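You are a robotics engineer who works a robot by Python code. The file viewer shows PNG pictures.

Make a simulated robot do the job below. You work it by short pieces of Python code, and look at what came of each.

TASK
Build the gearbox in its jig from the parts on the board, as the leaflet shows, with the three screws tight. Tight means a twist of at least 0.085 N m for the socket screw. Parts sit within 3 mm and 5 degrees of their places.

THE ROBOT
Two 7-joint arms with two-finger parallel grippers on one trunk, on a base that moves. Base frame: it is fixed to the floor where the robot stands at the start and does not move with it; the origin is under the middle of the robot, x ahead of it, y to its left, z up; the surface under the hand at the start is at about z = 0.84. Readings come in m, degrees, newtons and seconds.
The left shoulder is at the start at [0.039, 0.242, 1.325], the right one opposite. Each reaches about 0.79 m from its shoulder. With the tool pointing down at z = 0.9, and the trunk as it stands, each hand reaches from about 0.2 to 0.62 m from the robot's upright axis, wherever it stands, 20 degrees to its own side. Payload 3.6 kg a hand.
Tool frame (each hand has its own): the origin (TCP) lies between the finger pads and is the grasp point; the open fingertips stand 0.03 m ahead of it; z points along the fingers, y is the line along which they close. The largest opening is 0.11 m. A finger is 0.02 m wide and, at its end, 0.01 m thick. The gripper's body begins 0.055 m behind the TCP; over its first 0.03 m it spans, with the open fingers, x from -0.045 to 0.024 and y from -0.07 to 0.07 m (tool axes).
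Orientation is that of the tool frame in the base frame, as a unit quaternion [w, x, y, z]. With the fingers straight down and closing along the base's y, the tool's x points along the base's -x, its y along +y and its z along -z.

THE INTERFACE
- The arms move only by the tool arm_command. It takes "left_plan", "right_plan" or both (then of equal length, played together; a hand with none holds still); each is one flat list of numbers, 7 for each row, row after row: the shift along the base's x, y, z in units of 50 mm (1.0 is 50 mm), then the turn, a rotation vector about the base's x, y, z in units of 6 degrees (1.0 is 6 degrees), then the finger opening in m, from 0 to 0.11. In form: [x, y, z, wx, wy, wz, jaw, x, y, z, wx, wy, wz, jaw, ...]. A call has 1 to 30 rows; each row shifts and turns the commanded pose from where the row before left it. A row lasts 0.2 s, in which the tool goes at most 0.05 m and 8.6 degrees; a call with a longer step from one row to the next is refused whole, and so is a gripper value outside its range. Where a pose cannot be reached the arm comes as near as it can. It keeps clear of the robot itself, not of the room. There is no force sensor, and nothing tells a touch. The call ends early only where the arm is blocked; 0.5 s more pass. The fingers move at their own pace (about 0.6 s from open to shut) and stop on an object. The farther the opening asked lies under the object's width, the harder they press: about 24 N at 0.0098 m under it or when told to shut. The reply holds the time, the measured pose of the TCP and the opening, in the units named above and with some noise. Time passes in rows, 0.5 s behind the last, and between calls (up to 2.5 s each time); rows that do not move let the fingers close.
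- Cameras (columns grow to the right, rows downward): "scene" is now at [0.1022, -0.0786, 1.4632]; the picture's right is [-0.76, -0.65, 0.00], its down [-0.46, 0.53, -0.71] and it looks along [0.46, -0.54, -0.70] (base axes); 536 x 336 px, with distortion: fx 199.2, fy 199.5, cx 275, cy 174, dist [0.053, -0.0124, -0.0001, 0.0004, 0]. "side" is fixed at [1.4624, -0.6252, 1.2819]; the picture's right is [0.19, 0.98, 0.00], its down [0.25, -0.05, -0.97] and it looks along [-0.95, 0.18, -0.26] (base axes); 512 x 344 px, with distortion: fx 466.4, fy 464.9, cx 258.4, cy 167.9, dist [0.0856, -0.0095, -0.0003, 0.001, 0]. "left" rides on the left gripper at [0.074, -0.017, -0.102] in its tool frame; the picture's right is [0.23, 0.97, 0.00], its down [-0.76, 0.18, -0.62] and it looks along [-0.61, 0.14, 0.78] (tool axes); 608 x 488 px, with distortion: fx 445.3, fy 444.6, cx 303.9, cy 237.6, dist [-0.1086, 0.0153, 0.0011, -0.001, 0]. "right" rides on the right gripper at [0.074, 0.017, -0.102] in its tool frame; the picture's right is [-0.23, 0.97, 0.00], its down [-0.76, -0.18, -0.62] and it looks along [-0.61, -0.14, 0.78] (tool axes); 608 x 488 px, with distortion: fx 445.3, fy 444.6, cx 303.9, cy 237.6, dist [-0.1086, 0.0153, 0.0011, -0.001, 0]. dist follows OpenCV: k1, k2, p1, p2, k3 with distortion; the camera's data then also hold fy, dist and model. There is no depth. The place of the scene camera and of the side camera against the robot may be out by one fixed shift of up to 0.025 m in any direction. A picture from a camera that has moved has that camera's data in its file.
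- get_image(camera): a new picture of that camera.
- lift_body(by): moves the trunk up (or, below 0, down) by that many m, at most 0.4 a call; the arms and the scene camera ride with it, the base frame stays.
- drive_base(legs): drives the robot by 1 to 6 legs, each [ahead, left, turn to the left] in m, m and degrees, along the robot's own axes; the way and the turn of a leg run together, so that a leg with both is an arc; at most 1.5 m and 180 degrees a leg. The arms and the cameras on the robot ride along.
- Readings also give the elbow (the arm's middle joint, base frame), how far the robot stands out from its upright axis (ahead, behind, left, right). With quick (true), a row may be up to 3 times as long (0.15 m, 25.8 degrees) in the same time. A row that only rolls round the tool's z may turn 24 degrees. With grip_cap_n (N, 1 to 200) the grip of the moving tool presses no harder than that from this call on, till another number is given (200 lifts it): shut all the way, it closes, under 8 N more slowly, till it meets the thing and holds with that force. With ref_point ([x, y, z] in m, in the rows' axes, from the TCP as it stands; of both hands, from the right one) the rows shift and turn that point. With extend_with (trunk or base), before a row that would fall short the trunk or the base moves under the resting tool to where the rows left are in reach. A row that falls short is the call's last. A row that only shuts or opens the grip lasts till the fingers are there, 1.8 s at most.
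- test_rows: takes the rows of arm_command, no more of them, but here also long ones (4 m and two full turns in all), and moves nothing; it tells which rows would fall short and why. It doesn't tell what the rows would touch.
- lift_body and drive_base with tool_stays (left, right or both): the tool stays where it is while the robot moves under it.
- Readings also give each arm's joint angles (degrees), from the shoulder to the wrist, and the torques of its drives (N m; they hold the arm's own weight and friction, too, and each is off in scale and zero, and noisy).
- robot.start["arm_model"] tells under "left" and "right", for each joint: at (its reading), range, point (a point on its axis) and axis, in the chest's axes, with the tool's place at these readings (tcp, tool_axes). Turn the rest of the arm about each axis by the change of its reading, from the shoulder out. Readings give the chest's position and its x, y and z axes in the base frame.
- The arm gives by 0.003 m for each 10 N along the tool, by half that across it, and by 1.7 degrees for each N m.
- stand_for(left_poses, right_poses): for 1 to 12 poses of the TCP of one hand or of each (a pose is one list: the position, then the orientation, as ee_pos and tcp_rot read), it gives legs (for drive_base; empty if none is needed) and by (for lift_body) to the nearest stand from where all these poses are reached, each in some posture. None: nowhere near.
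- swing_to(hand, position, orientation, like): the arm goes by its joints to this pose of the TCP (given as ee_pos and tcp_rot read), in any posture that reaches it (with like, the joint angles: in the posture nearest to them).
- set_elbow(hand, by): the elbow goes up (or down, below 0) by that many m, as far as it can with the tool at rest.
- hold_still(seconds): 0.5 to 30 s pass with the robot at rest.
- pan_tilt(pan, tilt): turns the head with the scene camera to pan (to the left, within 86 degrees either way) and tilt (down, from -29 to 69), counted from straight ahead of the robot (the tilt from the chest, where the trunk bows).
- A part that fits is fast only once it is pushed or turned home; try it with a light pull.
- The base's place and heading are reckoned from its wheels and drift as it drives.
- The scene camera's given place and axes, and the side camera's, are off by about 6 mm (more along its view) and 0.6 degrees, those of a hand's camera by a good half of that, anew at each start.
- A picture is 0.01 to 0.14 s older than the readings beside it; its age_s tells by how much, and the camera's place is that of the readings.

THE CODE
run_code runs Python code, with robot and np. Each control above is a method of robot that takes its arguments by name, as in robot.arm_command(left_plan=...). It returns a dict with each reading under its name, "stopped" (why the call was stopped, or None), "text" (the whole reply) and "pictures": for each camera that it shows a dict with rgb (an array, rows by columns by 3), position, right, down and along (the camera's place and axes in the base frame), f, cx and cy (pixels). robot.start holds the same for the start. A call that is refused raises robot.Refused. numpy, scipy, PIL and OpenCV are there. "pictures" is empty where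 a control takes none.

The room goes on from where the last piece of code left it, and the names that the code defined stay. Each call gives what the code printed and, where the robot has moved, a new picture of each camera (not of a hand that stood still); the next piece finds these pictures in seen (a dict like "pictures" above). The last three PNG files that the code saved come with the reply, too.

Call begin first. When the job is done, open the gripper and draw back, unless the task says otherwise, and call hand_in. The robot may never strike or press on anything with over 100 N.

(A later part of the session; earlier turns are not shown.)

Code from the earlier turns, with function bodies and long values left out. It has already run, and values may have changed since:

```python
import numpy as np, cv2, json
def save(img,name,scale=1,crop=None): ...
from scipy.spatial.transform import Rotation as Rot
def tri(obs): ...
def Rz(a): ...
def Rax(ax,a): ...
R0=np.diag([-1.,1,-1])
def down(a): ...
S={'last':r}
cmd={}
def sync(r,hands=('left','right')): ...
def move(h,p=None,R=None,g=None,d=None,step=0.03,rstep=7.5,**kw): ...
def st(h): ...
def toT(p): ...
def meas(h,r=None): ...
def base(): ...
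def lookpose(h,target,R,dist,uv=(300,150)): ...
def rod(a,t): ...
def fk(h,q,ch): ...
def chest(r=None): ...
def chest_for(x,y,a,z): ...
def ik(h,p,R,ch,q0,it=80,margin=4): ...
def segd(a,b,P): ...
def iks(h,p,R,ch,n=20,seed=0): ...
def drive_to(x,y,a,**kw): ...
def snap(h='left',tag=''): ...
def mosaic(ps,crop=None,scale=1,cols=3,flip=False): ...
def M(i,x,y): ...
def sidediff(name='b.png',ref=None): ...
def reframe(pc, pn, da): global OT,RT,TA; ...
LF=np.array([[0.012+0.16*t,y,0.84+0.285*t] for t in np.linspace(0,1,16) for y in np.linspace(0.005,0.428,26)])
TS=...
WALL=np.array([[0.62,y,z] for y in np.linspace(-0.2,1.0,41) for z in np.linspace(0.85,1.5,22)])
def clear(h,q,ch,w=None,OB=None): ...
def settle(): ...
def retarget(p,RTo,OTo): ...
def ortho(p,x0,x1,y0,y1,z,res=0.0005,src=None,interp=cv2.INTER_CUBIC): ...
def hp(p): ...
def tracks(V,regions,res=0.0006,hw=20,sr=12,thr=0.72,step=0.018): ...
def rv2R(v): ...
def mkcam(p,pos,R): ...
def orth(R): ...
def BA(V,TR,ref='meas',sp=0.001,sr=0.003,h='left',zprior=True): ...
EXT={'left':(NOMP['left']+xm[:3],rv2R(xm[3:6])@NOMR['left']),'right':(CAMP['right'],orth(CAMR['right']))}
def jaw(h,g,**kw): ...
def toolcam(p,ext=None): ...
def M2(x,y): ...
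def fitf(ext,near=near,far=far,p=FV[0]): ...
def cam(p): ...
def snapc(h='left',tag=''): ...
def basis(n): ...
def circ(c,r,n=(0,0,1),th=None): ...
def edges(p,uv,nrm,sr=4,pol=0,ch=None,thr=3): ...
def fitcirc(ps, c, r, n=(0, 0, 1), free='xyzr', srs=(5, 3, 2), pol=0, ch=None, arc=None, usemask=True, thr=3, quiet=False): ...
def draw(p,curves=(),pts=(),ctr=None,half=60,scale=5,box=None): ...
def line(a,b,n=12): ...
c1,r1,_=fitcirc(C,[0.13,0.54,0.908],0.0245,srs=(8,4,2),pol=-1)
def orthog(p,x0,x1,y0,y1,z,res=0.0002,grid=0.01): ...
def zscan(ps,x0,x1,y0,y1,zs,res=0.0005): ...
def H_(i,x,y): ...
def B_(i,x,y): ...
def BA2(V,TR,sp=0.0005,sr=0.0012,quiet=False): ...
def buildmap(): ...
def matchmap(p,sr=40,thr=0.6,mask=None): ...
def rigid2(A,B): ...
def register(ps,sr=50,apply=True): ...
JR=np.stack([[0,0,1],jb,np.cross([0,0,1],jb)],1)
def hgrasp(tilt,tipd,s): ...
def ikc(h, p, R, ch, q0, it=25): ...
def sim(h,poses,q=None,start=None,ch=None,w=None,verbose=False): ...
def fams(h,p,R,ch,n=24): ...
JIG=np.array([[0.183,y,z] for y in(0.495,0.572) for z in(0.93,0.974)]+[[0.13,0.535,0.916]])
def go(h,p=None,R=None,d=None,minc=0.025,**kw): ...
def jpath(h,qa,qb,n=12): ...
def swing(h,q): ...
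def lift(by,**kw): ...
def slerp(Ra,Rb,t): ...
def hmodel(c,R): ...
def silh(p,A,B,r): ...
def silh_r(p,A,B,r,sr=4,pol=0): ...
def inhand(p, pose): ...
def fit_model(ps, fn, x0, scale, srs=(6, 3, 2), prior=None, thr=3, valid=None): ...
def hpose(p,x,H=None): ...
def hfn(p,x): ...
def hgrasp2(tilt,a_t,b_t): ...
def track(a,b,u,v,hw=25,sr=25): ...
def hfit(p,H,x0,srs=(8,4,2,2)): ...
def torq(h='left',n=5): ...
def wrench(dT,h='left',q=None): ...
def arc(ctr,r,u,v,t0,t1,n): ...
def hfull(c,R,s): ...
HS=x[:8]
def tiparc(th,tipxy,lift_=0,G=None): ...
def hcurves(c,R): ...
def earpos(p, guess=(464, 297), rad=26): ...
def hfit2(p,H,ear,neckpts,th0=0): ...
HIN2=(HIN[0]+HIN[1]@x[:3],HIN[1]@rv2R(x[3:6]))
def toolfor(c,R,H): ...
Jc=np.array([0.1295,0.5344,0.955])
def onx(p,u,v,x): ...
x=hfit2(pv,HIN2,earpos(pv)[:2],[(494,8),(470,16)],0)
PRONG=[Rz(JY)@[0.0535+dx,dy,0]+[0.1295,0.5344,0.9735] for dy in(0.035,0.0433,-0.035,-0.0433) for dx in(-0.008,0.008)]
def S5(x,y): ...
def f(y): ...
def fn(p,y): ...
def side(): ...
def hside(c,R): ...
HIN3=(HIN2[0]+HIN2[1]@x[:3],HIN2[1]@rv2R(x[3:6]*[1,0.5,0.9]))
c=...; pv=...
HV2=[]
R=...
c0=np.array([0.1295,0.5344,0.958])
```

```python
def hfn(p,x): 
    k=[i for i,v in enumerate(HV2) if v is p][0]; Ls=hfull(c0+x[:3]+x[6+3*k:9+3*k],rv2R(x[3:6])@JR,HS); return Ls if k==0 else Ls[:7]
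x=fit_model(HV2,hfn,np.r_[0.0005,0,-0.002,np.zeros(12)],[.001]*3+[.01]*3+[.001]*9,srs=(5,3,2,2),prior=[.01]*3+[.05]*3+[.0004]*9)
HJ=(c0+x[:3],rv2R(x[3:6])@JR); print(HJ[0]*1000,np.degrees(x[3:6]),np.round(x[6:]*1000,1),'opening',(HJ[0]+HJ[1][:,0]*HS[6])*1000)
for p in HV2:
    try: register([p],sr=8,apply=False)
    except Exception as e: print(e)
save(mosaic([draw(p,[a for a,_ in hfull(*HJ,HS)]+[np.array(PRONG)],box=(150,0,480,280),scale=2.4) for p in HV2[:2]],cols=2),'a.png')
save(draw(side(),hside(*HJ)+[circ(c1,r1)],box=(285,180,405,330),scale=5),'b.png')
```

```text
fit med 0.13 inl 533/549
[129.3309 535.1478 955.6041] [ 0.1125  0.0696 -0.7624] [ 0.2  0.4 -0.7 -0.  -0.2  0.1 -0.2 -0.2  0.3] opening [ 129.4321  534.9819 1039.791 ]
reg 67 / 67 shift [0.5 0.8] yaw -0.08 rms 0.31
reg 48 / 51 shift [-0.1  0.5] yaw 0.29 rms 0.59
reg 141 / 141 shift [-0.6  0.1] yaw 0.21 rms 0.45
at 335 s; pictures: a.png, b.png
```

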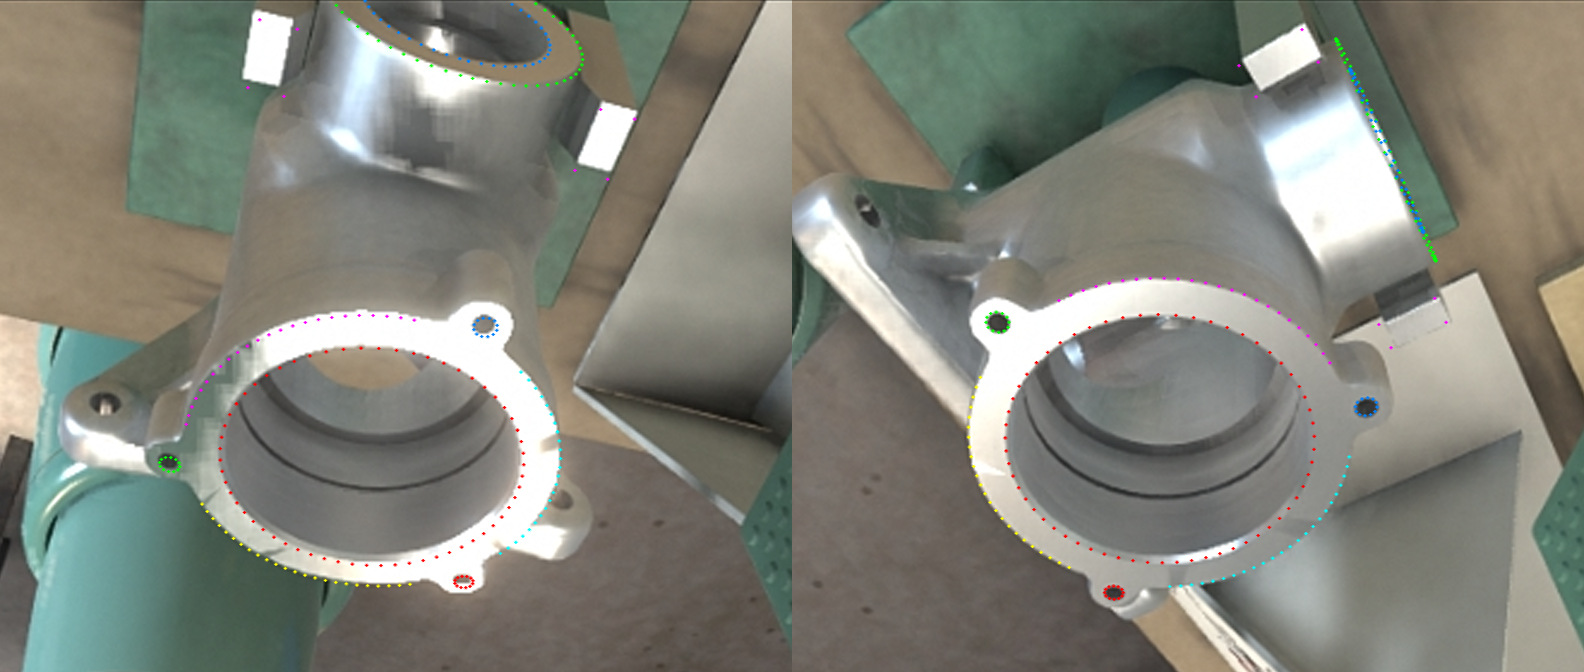

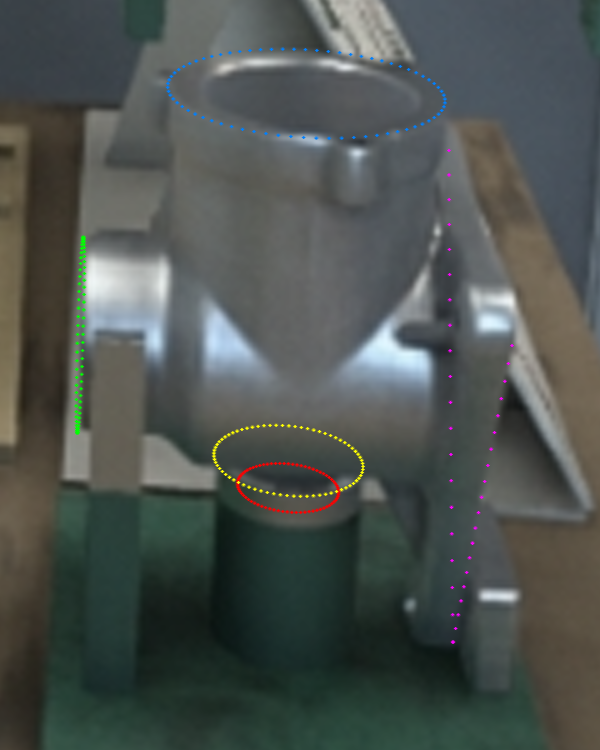

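```python
OPEN=HJ[0]+HJ[1][:,0]*HS[6]-[0,0.0003,0]
HOBS=np.vstack([circ(OPEN,0.045)[::6],circ(OPEN-[0,0,0.03],0.045)[::6],[[0.08,0.46,1.0],[0.08,0.61,1.0]]]); OBS=np.vstack([LF,TS,WALL,JIG,HOBS])
IV=[]
for yaw,off in[(-135,[0,0]),(-170,[0.012,0.008]),(-110,[-0.008,0.012])]:
    R=Rz(yaw)@Rax([0,1,0],20)@R0; camp=np.r_[OPEN[:2]+off,1.27]; pp=camp-R@EXT['left'][0]
    try: go('left',pp,R)
    except RuntimeError as e:
        if str(e)!='plan': raise
        continue
    settle(); IV.append(snapc()); st('left')
save(mosaic([draw(p,[circ(OPEN,HS[1])],ctr=OPEN,half=85,scale=4) for p in IV],cols=3),'a.png')
```

```text
NOT GOING [0.1206 0.4991 1.1564] (True, 0.021, array([  79.,   80., -111.,  135., -152.,  109.,  141.]), 3) every row is in reach
NOT GOING [0.1138 0.5186 1.1564] (False, 0.04, array([  69.,   87., -107.,  142., -162.,  105.,  115.]), 2) left hand would fall short: row 3, 4 (row 3: joint 4 at its end (1 is at the shoulder); short by 0.022 m and 18.0 degrees; the last pose is in reach with the trunk moved by 0.05 m; with extend_with the robot looks for a place from which the rows are in reach)
left p [0.1299 0.5121 1.158 ] err mm [1.4 1.5 1.6] rot [0.08 0.24 0.18] w 0.1096 J [79.7, 83.8, -109.0, 131.2, -141.5, 107.4, 157.0] t 337.6
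at 338 s; pictures: scene, left, side
```

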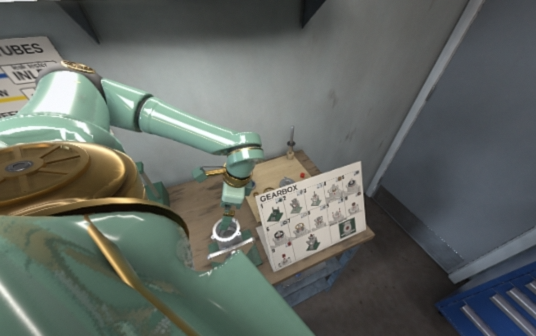

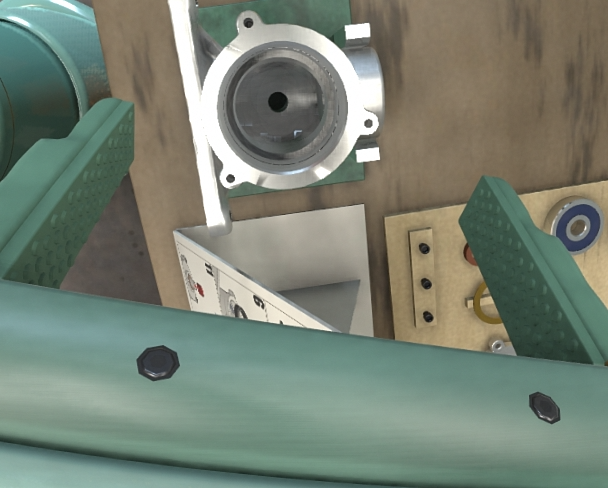

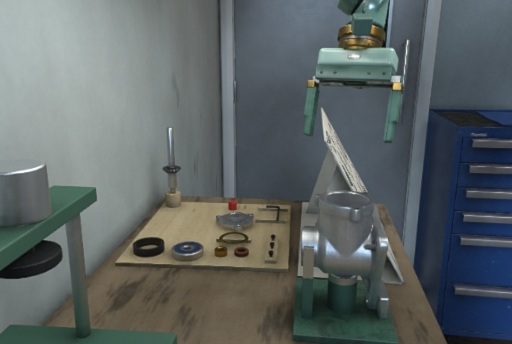

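```python
p=IV[0]
for z in(0.905,0.915,0.925): fitcirc([p],np.r_[OPEN[:2],z],0.0075,free='xyr',pol=1)
views=HV2+[p]
for z,r_ in((1.016,0.0315),(1.0,0.0295),(0.995,0.0225)): 
    try: fitcirc(HV2,np.r_[OPEN[:2],z],r_,free='zr',srs=(4,3,2),arc=lambda p,P3:((P3-OPEN)[:,:2]@(p['position']-OPEN)[:2])<-0.02*np.linalg.norm((p['position']-OPEN)[:2]))
    except Exception as e: print(e)
save(draw(p,[circ(OPEN,HS[1])],ctr=OPEN,half=85,scale=5),'c.png')
```

```text
c [128.99 534.28 905.  ] r 7.85 n  med 0.08 inl 72/72
c [128.83 534.65 915.  ] r 7.64 n  med 0.08 inl 72/72
c [128.67 535.03 925.  ] r 7.42 n  med 0.08 inl 72/72
c [ 129.43  534.68 1015.61] r 31.97 n  med 1.29 inl 17/41
c [129.43 534.68 999.88] r 27.99 n  med 0.25 inl 42/53
c [129.43 534.68 965.84] r 42.76 n  med 0.38 inl 12/18
at 338 s; pictures: c.png
```

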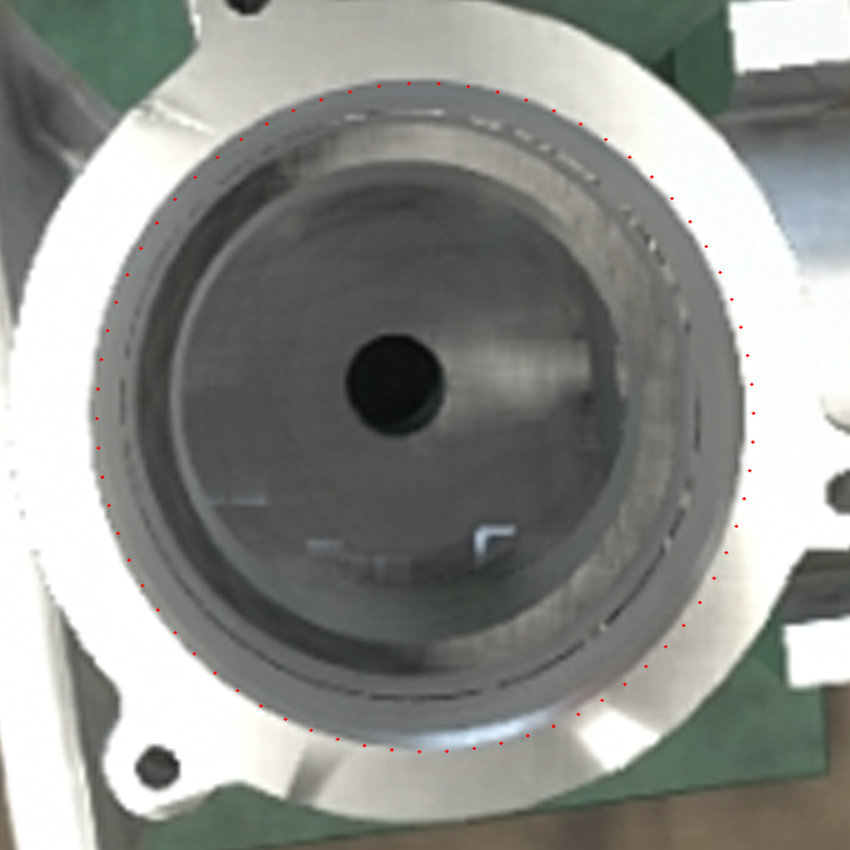

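```python
SH=np.array([0.5345,0.078,1.07])
Rs=Rax([0,1,0],-20)@down(0)
go('left',[0.28,0.55,1.25],down(180)); go('left',[0.30,0.55,1.25],down(90)); go('left',[0.33,0.5,1.22],Rs); st('left')
b,a=base()
for by,z in[(0.1,1.35),(0.18,1.33),(0.25,1.33),(0.05,1.38)]:
    ch=chest_for(b[0],by,a,z); s0_=(cmd['left'][0]+[0,by-b[1],0],Rs); q,ok=ikc('left',*s0_,ch,S['last']['left_joint angles'],60)
    print(by,z,sim('left',[(SH+[-0.03,0,0.08],Rs),(SH+[0,0,-0.01],Rs),(SH+[0,0,0.05],Rs)],q=q,start=s0_,ch=ch,w=0.04))
```

```text
left p [0.33   0.5    1.2212] err mm [ 0.  -0.   1.2] rot [-0.06  0.16  0.19] w 0.1096 J [61.3, 100.9, -77.9, 112.6, -136.9, 84.6, -114.9] t 345.9
0.1 1.35 (True, 0.063, array([  41.,   91.,  -51.,   58., -117.,   75., -160.]), 12)
0.18 1.33 (True, 0.063, array([  61.,   79.,  -53.,   52., -138.,   90., -164.]), 8)
0.25 1.33 (True, 0.063, array([  83.,   67.,  -78.,   37., -134.,   87., -163.]), 7)
0.05 1.38 (True, 0.063, array([  45.,   95.,  -69.,   58., -102.,   63., -160.]), 12)
at 346 s; pictures: scene, left, side
```

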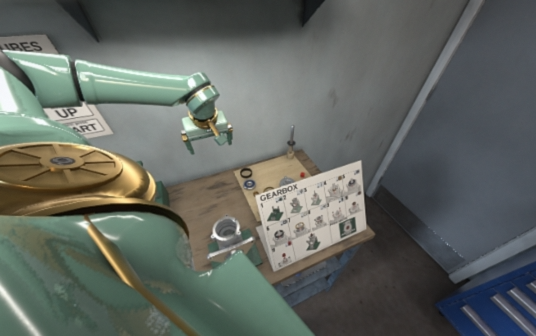

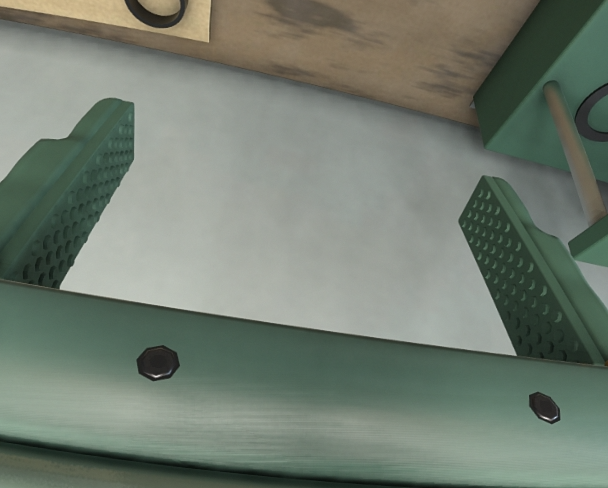

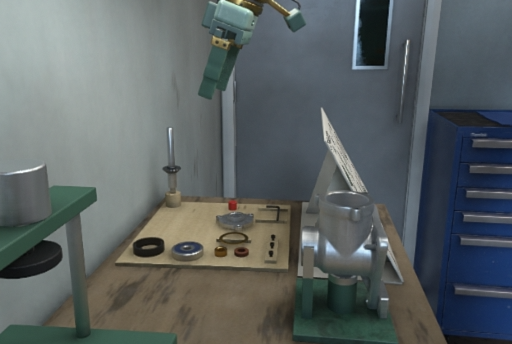

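```python
go('left',[0.33,0.55,1.22],down(10))
lift(-0.10,tool_stays='left'); print(toT(S['last']['left_elbow']))
drive_to(-0.325,0.12,base()[1]); st('left')
R=Rax([0,1,0],10)@down(15); go('left',lookpose('left',[0.40,0.2,0.85],R,0.46,(300,140)),R); settle(); p=snapc(); register([p]); st('left')
```

```text
chest [-0.3152  0.5692  1.3687] None []
[0.1816 0.7986 1.4193]
base (array([-0.3299,  0.1213]), np.float64(-70.64)) None [0.384, 0.295, 0.661, 0.611] []
left p [0.3238 0.0867 1.2215] err mm [0. 0. 0.] rot [0. 0. 0.] w 0.1096 J [65.2, 110.2, -64.6, 102.5, -115.1, 106.8, -139.2] t 353.9
reg 103 / 119 shift [-0.9 -3.7] yaw 0.35 rms 1.00
frame -102.71435234360371 [ 0.3788 -0.1209  0.    ] base (array([-0.3304,  0.1293]), np.float64(-70.99))
reg 102 / 108 shift [ 0. -0.] yaw -0.00 rms 0.99
frame -102.7151318709014 [ 0.3788 -0.1209  0.    ] base (array([-0.3304,  0.1293]), np.float64(-70.98))
left p [0.342  0.1469 1.1764] err mm [-0.2 -0.1  0.4] rot [-0.04  0.2   0.02] w 0.1096 J [63.9, 111.3, -75.3, 90.4, -104.3, 102.8, -148.4] t 356.1
at 356 s; pictures: scene, right, left, side
```

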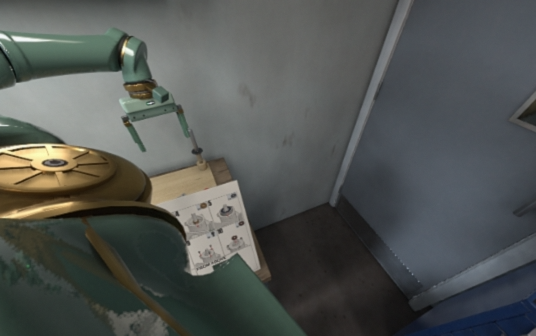

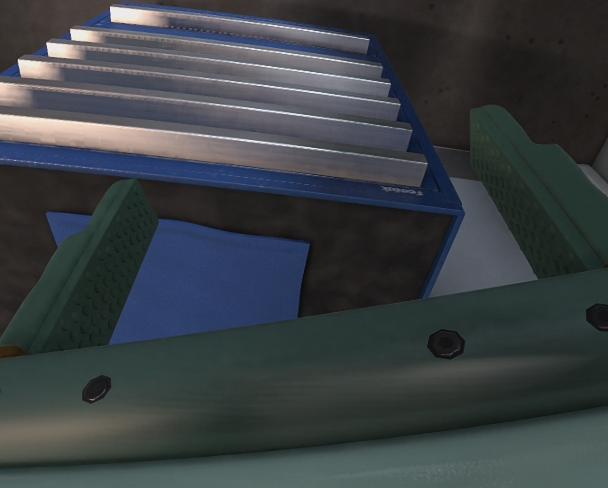

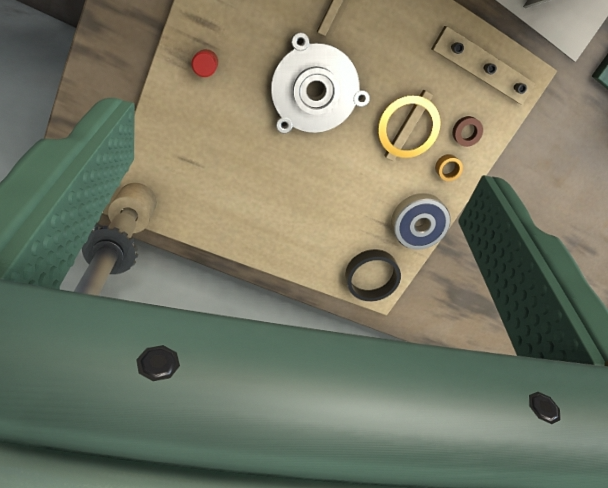

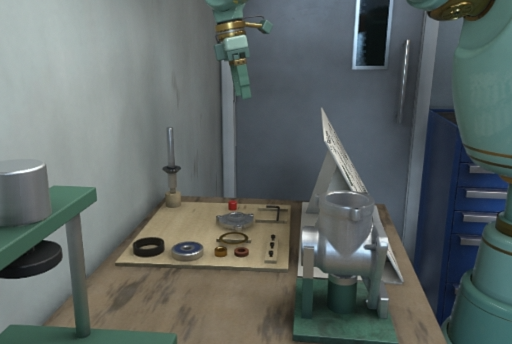

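```python
def views(lst,h='left',minc=0.025):
    out=[]
    for tgt,yaw,pit,dist,uv in lst:
        R=Rz(yaw)@Rax([0,1,0],pit)@R0; pp=lookpose(h,tgt,R,dist,uv)
        try: go(h,pp,R,minc=minc)
        except RuntimeError as e:
            if str(e)!='plan': raise
            continue
        settle(); out.append(snapc(h)); st(h)
    return out
SHO=line([0.5345,0.078,0.9],[0.5345,0.078,1.075],8); OBS=np.vstack([LF,TS,WALL,JIG,HOBS,SHO])
KV=[p]+views([([0.33,0.15,0.86],60,10,0.32,(300,140)),([0.33,0.17,0.86],110,5,0.30,(300,140)),([0.33,0.13,0.86],170,10,0.30,(300,140))])
save(mosaic(KV[1:],(0,0,608,340),1.3,2),'a.png')
```

```text
left p [0.3248 0.117  1.0553] err mm [-0.8 -0.3  1.7] rot [ 0.12 -0.11 -0.01] w 0.1096 J [75.5, 107.6, -103.2, 94.9, -94.7, 66.7, -86.9] t 358.6
left p [0.3531 0.1354 1.0314] err mm [-0.8 -0.5 -0.1] rot [-0.44  0.09  0.05] w 0.1096 J [72.9, 106.1, -104.7, 92.0, -99.4, 60.6, -33.0] t 361.0
left p [0.3546 0.1364 1.0357] err mm [-2.1  0.2  1.3] rot [-0.07  0.15  0.02] w 0.1096 J [70.7, 107.9, -102.0, 98.9, -113.7, 59.6, 40.1] t 363.7
at 364 s; pictures: scene, left, side, a.png
```

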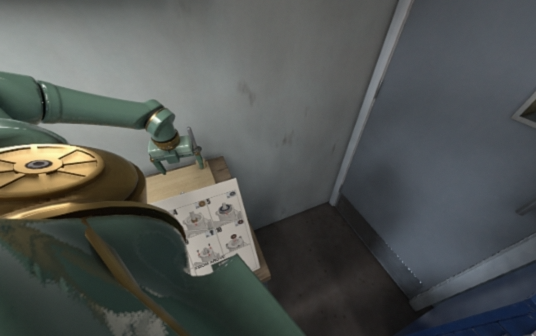

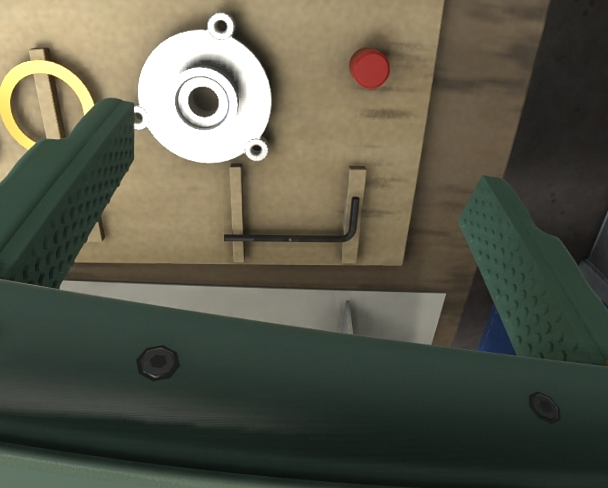

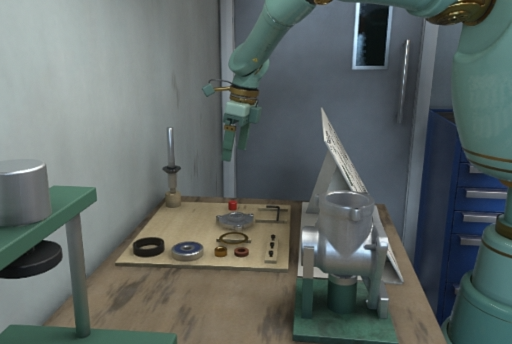

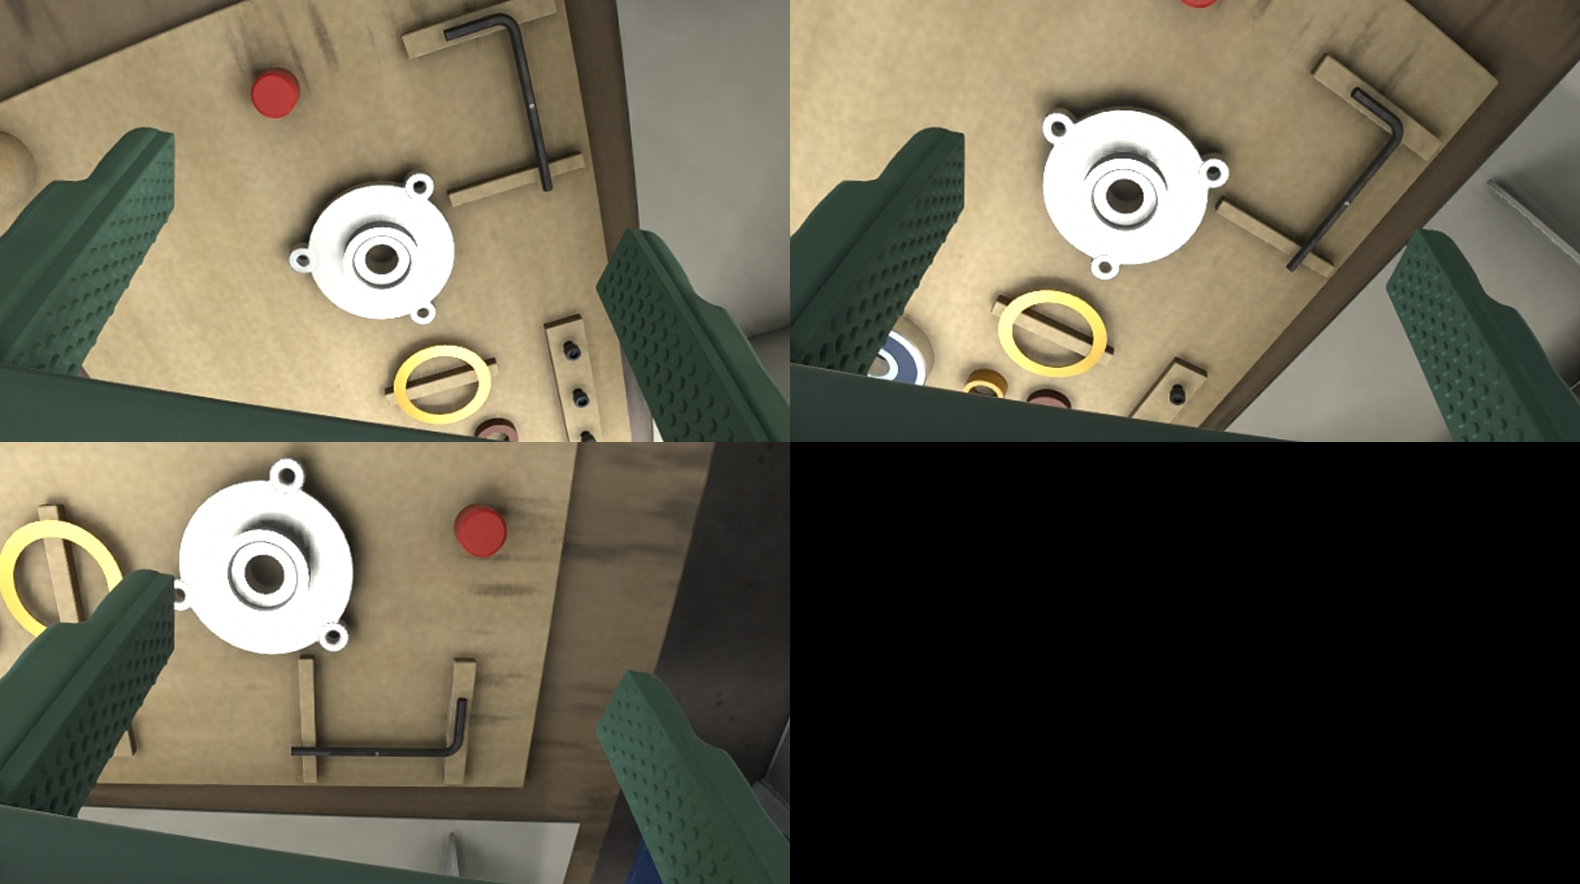

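```python
go('left',[0.35,0.14,1.12],down(90)); go('left',[0.36,0.12,1.12],down(20))
tgS=[0.5345,0.078,0.98]
SV=views([(tgS,40,-25,0.33,(300,150)),(tgS,5,-20,0.32,(300,150)),(tgS,-25,-25,0.33,(300,150))])
save(mosaic(SV,(200,0,400,330),2.6,3),'a.png')
```

```text
left p [ 0.4291 -0.0287  1.1231] err mm [-1.7 -0.1  1.2] rot [ 0.21  0.15 -0.08] w 0.1096 J [63.5, 72.4, -64.7, 68.4, -157.9, 112.6, -111.1] t 371.0
left p [0.4069 0.0528 1.1287] err mm [-1.5 -0.1  1.3] rot [-0.09 -0.01  0.29] w 0.1096 J [51.4, 98.5, -66.7, 93.2, -128.4, 79.7, -124.3] t 372.9
left p [0.3919 0.1286 1.1231] err mm [-2.1  1.7  1.2] rot [ 0.05 -0.2   0.03] w 0.1096 J [54.5, 116.6, -83.8, 104.5, -112.7, 46.0, -146.3] t 374.9
at 375 s; pictures: scene, left, side, a.png
```

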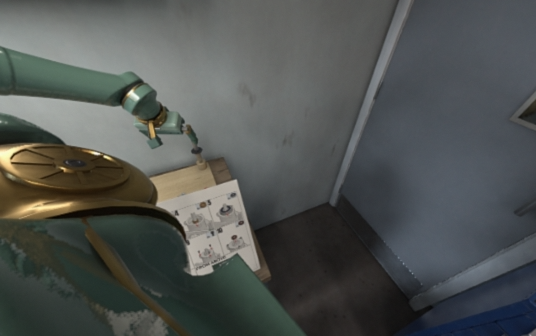

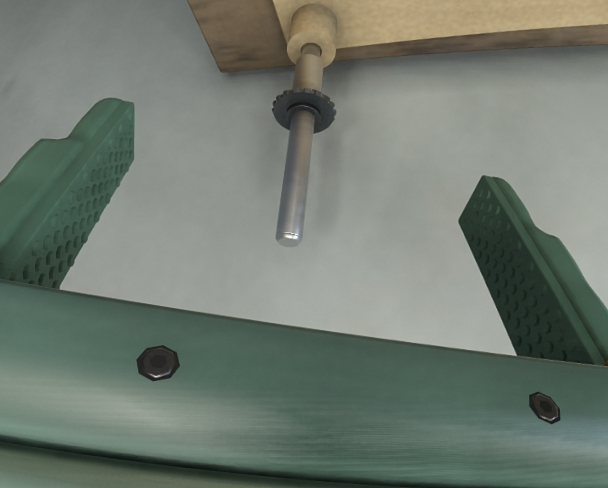

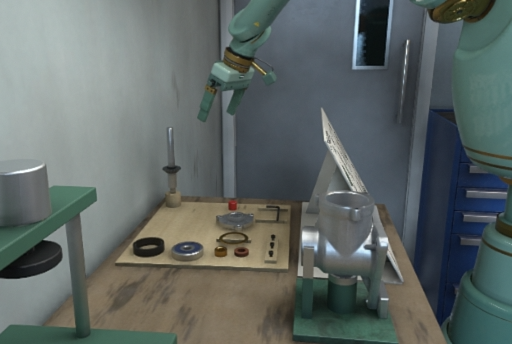

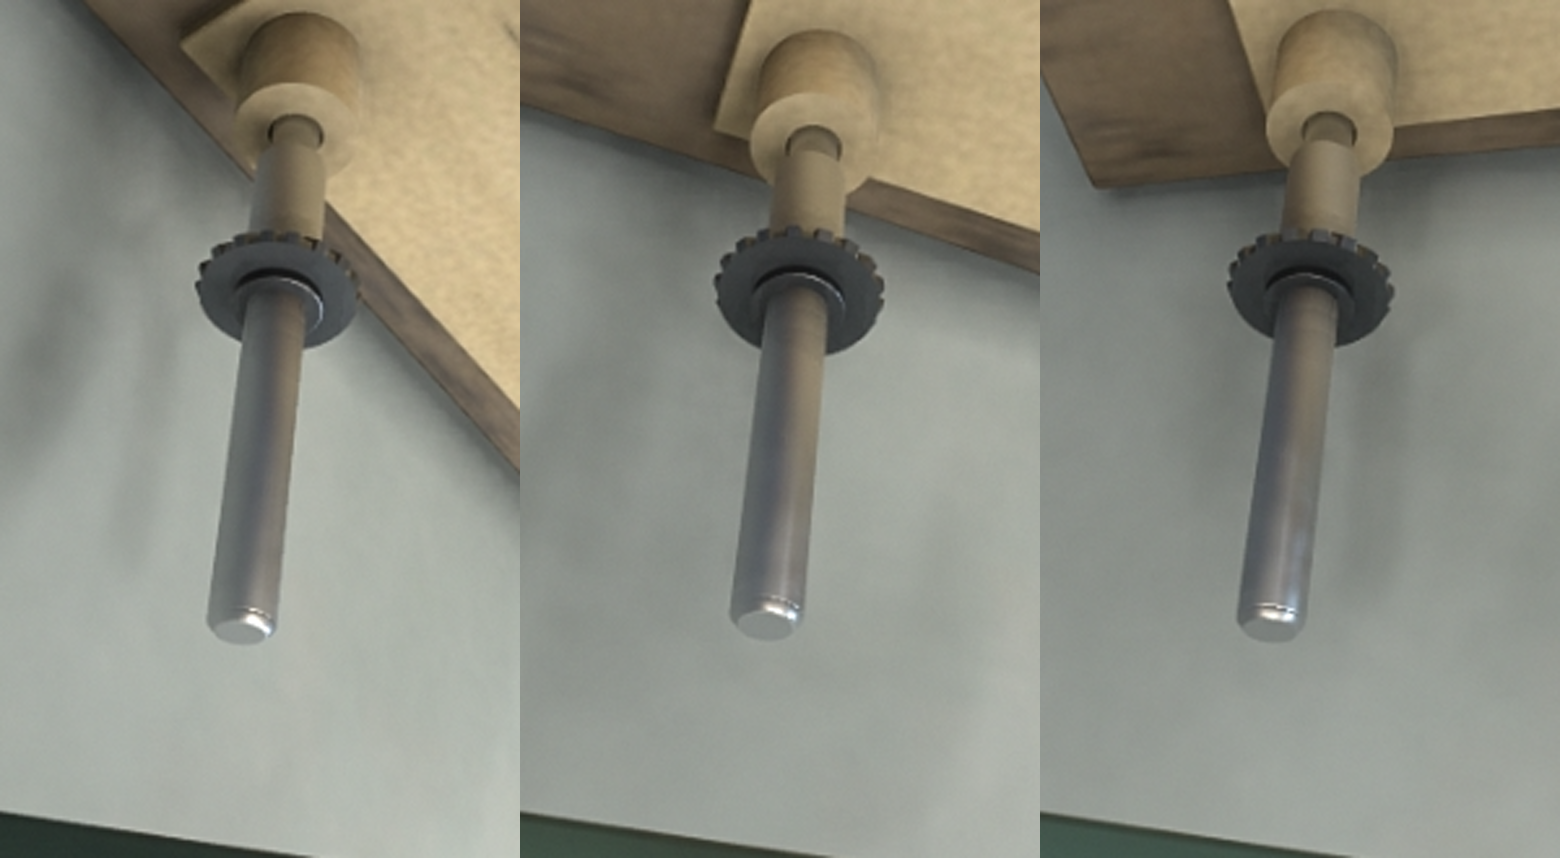

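```python
def V_(i,x,y): return (SV[i],200+((x%520)+.5)/2.6-.5,(y+.5)/2.6-.5)
top,e=tri([V_(0,240,632),V_(1,765,627),V_(2,1271,629)]); print(top,e)
gear,e=tri([V_(0,278,293),V_(1,799,297),V_(2,1310,292)]); print(gear,e)
stand,e=tri([V_(0,296,134),V_(1,813,145),V_(2,1329,133)]); print(stand,e)
def shaftc(p,x,top=top):
    t=np.r_[x[0],x[1],top[2]]; u=np.array([x[2],x[3],1.]); u/=np.linalg.norm(u)
    return [(L_,0) for L_ in silh(p,t-u*0.008,t-u*0.05,x[4])+silh(p,t-u*0.05,t-u*0.09,x[4])+silh(p,t-u*0.142,t-u*0.158,x[5])]
x=fit_model(SV,shaftc,[top[0],top[1],0,0,0.008,0.011],[.001,.001,.01,.01,.001,.001],srs=(4,2,2)); print(x*1000)
SHx=x; SHtop=np.r_[x[0],x[1],top[2]]; SHu=np.array([x[2],x[3],1.]); SHu/=np.linalg.norm(SHu)
save(mosaic([draw(p,[a for a,_ in shaftc(p,x)]+[circ(stand,0.018),circ(gear,0.022)],box=(240,0,360,260),scale=4) for p in SV],cols=3),'a.png')
```

```text
[0.533  0.0789 1.0591] [array([-0. ,  0.3]), array([-0.2, -0.3]), array([ 0.1, -0. ])]
[0.5328 0.0786 0.9507] [array([0.1, 0.5]), array([-0.6, -0.3]), array([ 0.3, -0.2])]
[0.5325 0.0783 0.8829] [array([ 0.2, -0.2]), array([-0.3,  0.9]), array([-0.1, -0.6])]
fit med 0.28 inl 199/207
[532.758   78.5924   0.6827   0.5667   8.4895  11.0376]
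at 375 s; pictures: a.png
```

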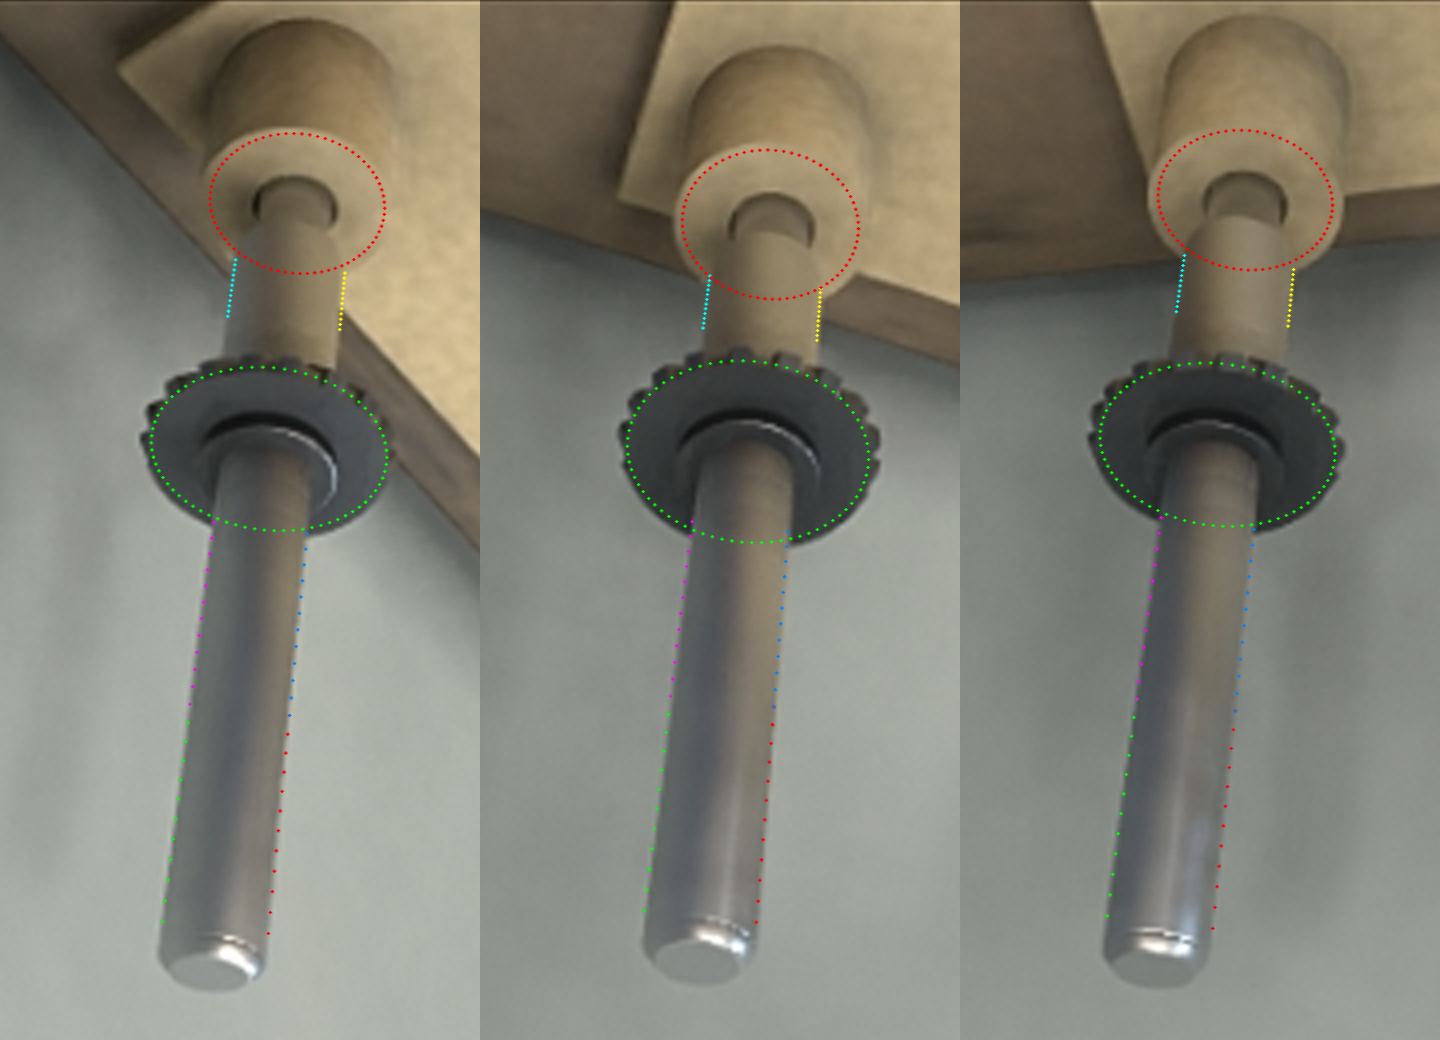

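```python
OBS=np.vstack([LF,TS,WALL,JIG,HOBS])
cmd['left']=(cmd['left'][0]+[-0.0014,0.0002,0.001],cmd['left'][1])
Rs=Rz(10)@Rax([0,1,0],-12)@R0; G=SHtop-[0,0,0.008]
go('left',G+[-0.05,0,0.07],Rs,g=0.05); st('left')
print(sim('left',[(G+[0,0,0.05],Rs),(G,Rs)],verbose=True))
go('left',G+[0,0,0.05],Rs); go('left',G,Rs,step=0.012); settle(); st('left'); pa=snapc()
save(draw(pa,[a for a,_ in shaftc(pa,SHx)],box=(100,0,500,340),scale=2.5),'a.png')
```

```text
left p [0.4816 0.0801 1.1209] err mm [-1.2  1.5 -0.2] rot [-0.14  0.04  0.09] w 0.0503 J [51.3, 88.7, -60.4, 61.9, -120.8, 86.6, -149.2] t 376.4
   [  65.   71.  -62.   26. -129.   88. -170.] [0.22 0.16 1.32] False 0.047
   [  64.   64.  -66.   12. -119.   79. -170.] [0.21 0.13 1.3 ] False 0.046
(False, 0.045, array([  64.,   64.,  -66.,   12., -119.,   79., -170.]), 2)
left p [0.5313 0.0794 1.0548] err mm [-1.5  0.8  3.7] rot [-0.19 -0.06 -0.08] w 0.0503 J [63.3, 64.3, -64.2, 13.4, -121.0, 79.9, -173.6] t 379.3
at 379 s; pictures: scene, left, side, a.png
```

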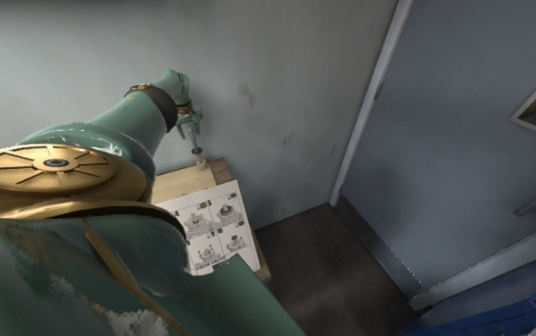

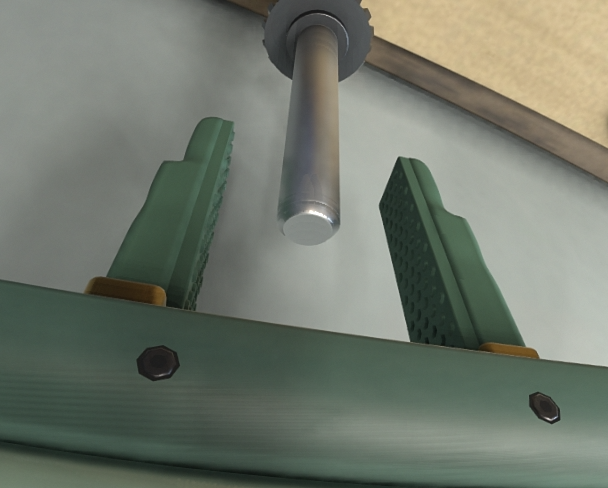

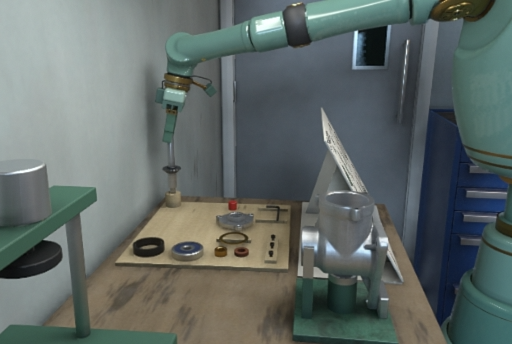

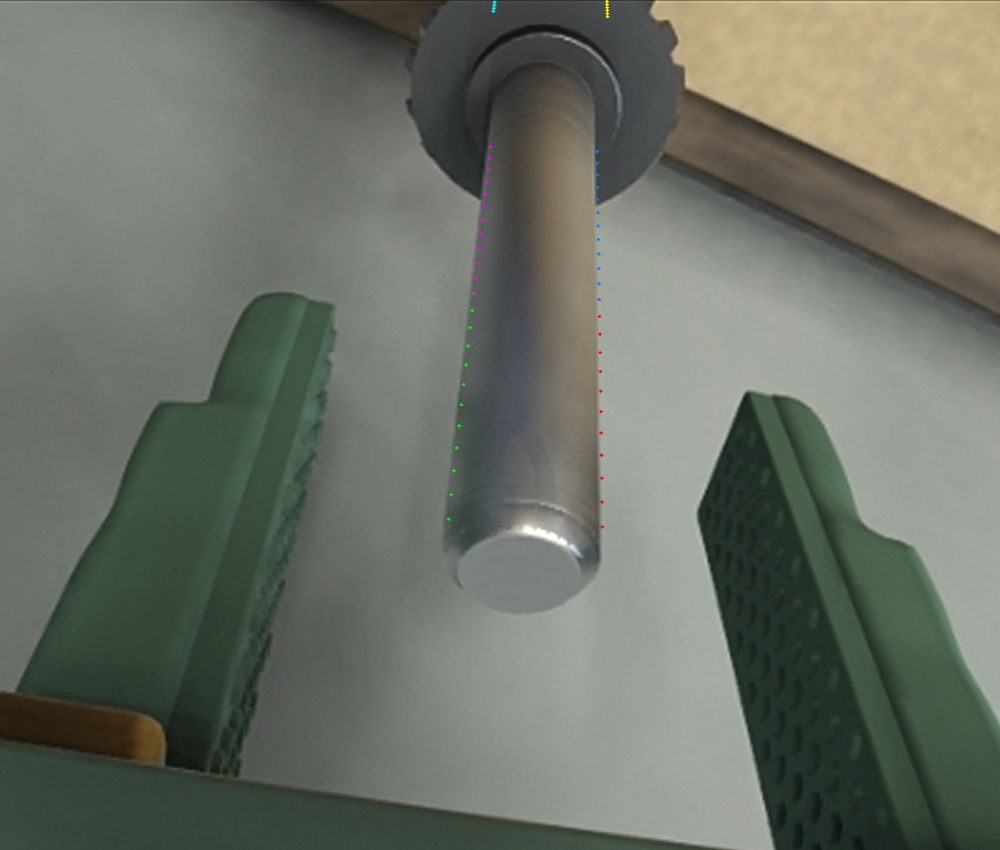

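```python
x=fit_model([pa],lambda p,x:shaftc(p,np.r_[x,SHx[2:]])[:4],SHx[:2],[.001,.001],srs=(4,2,2),prior=[.001,.001]); t,R=pa['tool']; rel=R.T@(np.r_[x,SHtop[2]]-t); print(rel*1000,R.T@[0,0,1])
Rn=Rz(18)@Rax([0,1,0],-15)@R0
move('left',cmd['left'][0]+R[:,1]*rel[1],Rn,rstep=3); settle(); st('left'); pa=snapc()
x=fit_model([pa],lambda p,x:shaftc(p,np.r_[x,SHx[2:]])[:4],SHx[:2],[.001,.001],srs=(4,2,2),prior=[.001,.001]); t,R=pa['tool']; rel=R.T@(np.r_[x,SHtop[2]]-t); print(rel*1000,R.T@[0,0,1])
move('left',d=R[:,1]*rel[1])
jaw('left',0.022); jaw('left',0.0); settle(); st('left'); pb=snapc()
move('left',d=[0,0,0.06],step=0.005); settle(); st('left'); pc=snapc()
SIN=(pb['tool'][1].T@(SHtop-pb['tool'][0]),pb['tool'][1].T@SHu)
save(mosaic([pb,pc],(150,0,450,300),2.5,2),'a.png')
```

```text
fit med 0.07 inl 48/49
[-1.2576 -1.4029 -3.8094] [-0.2085 -0.0027 -0.978 ]
left p [0.5324 0.0771 1.0555] err mm [-0.6 -0.1  4.4] rot [ 0.07 -0.03 -0.13] w 0.0503 J [58.7, 67.9, -62.8, 24.0, -124.5, 78.7, -156.9] t 381.0
fit med 0.18 inl 50/50
[-0.4581  0.1664 -3.1841] [-0.26    0.0009 -0.9656]
left p [0.5323 0.0776 1.0565] err mm [-0.7  0.2  5.4] rot [ 0.01 -0.13 -0.14] w 0.0166 J [58.2, 68.6, -62.7, 25.3, -124.3, 78.7, -156.2] t 383.7
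left p [0.5313 0.0795 1.1167] err mm [-1.6  2.2  5.6] rot [ 0.21  0.   -0.02] w 0.0166 J [64.3, 75.9, -64.8, 37.1, -130.1, 88.1, -154.9] t 386.9
at 387 s; pictures: scene, left, side, a.png
```

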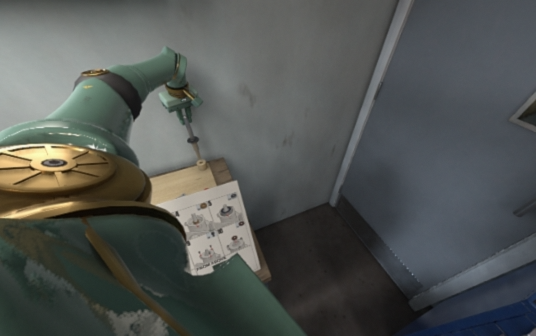

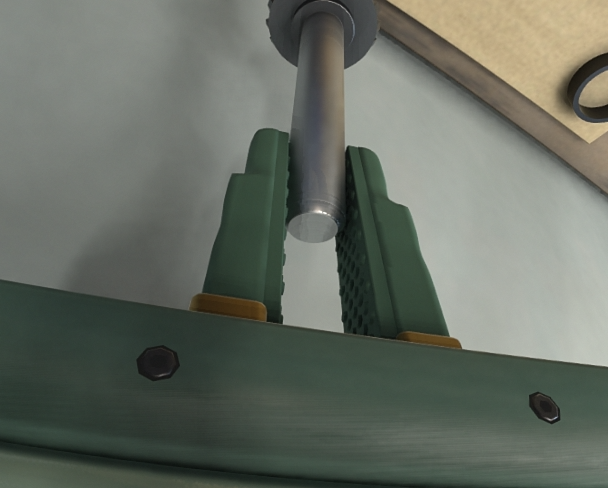

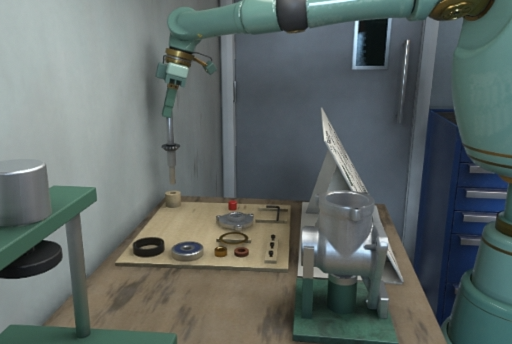

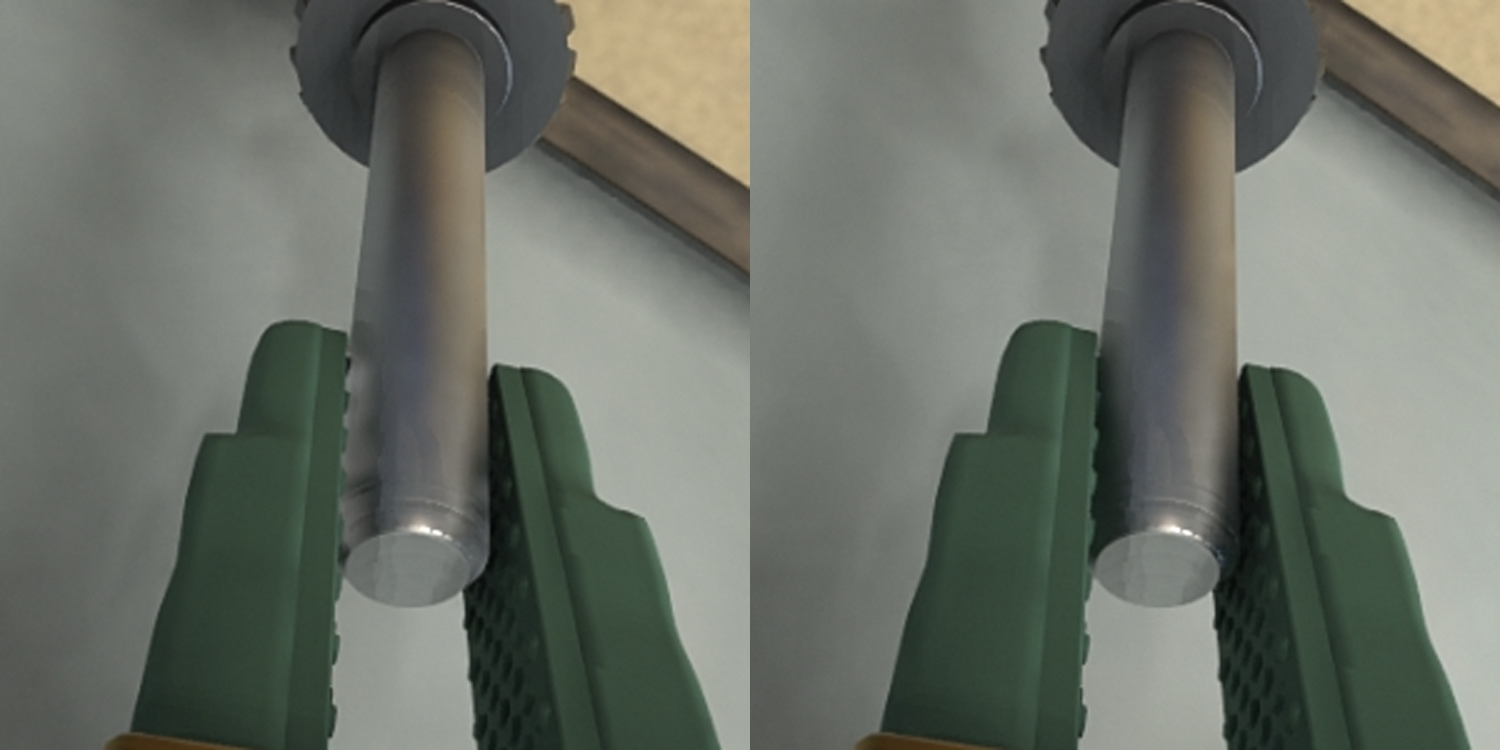

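```python
ERR={'left':[],'right':[]}
_st=st
def st(h,quiet=False):
    ERR[h].append((meas(h)[0]-cmd[h][0],Rot.from_matrix(meas(h)[1]@cmd[h][1].T).as_rotvec()))
    if not quiet: _st(h)
def trim(h,n=4,rot=True):
    e=np.mean([a for a,_ in ERR[h][-n:]],0); r_=np.mean([b for _,b in ERR[h][-n:]],0)*rot; cmd[h]=(cmd[h][0]+e,rv2R(r_)@cmd[h][1]); print('trim',np.round(e*1000,1),np.round(np.degrees(r_),2),len(ERR[h][-n:])); ERR[h].clear()
_sync=sync
def sync(r,hands=('left','right')):
    _sync(r,hands)
    for h in hands: ERR[h].clear(); ERR[h].append((np.zeros(3),np.zeros(3)))
sync(S['last'])
go('left',[0.45,0.10,1.17],step=0.015); go('left',[0.37,0.16,1.22],Rz(72)@cmd['left'][1],step=0.015,rstep=5); st('left')
drive_to(-0.335,0.42,base()[1]); st('left'); print(toT(S['last']['left_elbow']))
```

```text
left p [0.3702 0.1601 1.2183] err mm [ 0.2  0.1 -1.7] rot [ 0.08 -0.15  0.12] w 0.0166 J [60.5, 108.1, -63.1, 90.2, -131.9, 123.0, -78.0] t 392.1
base (array([-0.3347,  0.433 ]), np.float64(-70.78)) None [0.386, 0.327, 0.725, 0.611] []
left p [0.365  0.4597 1.2182] err mm [0. 0. 0.] rot [0. 0. 0.] w 0.0166 J [60.5, 108.1, -63.1, 90.2, -132.0, 123.0, -78.1] t 394.5
[0.1766 0.63   1.4129]
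at 395 s; pictures: scene, right, left, side
```

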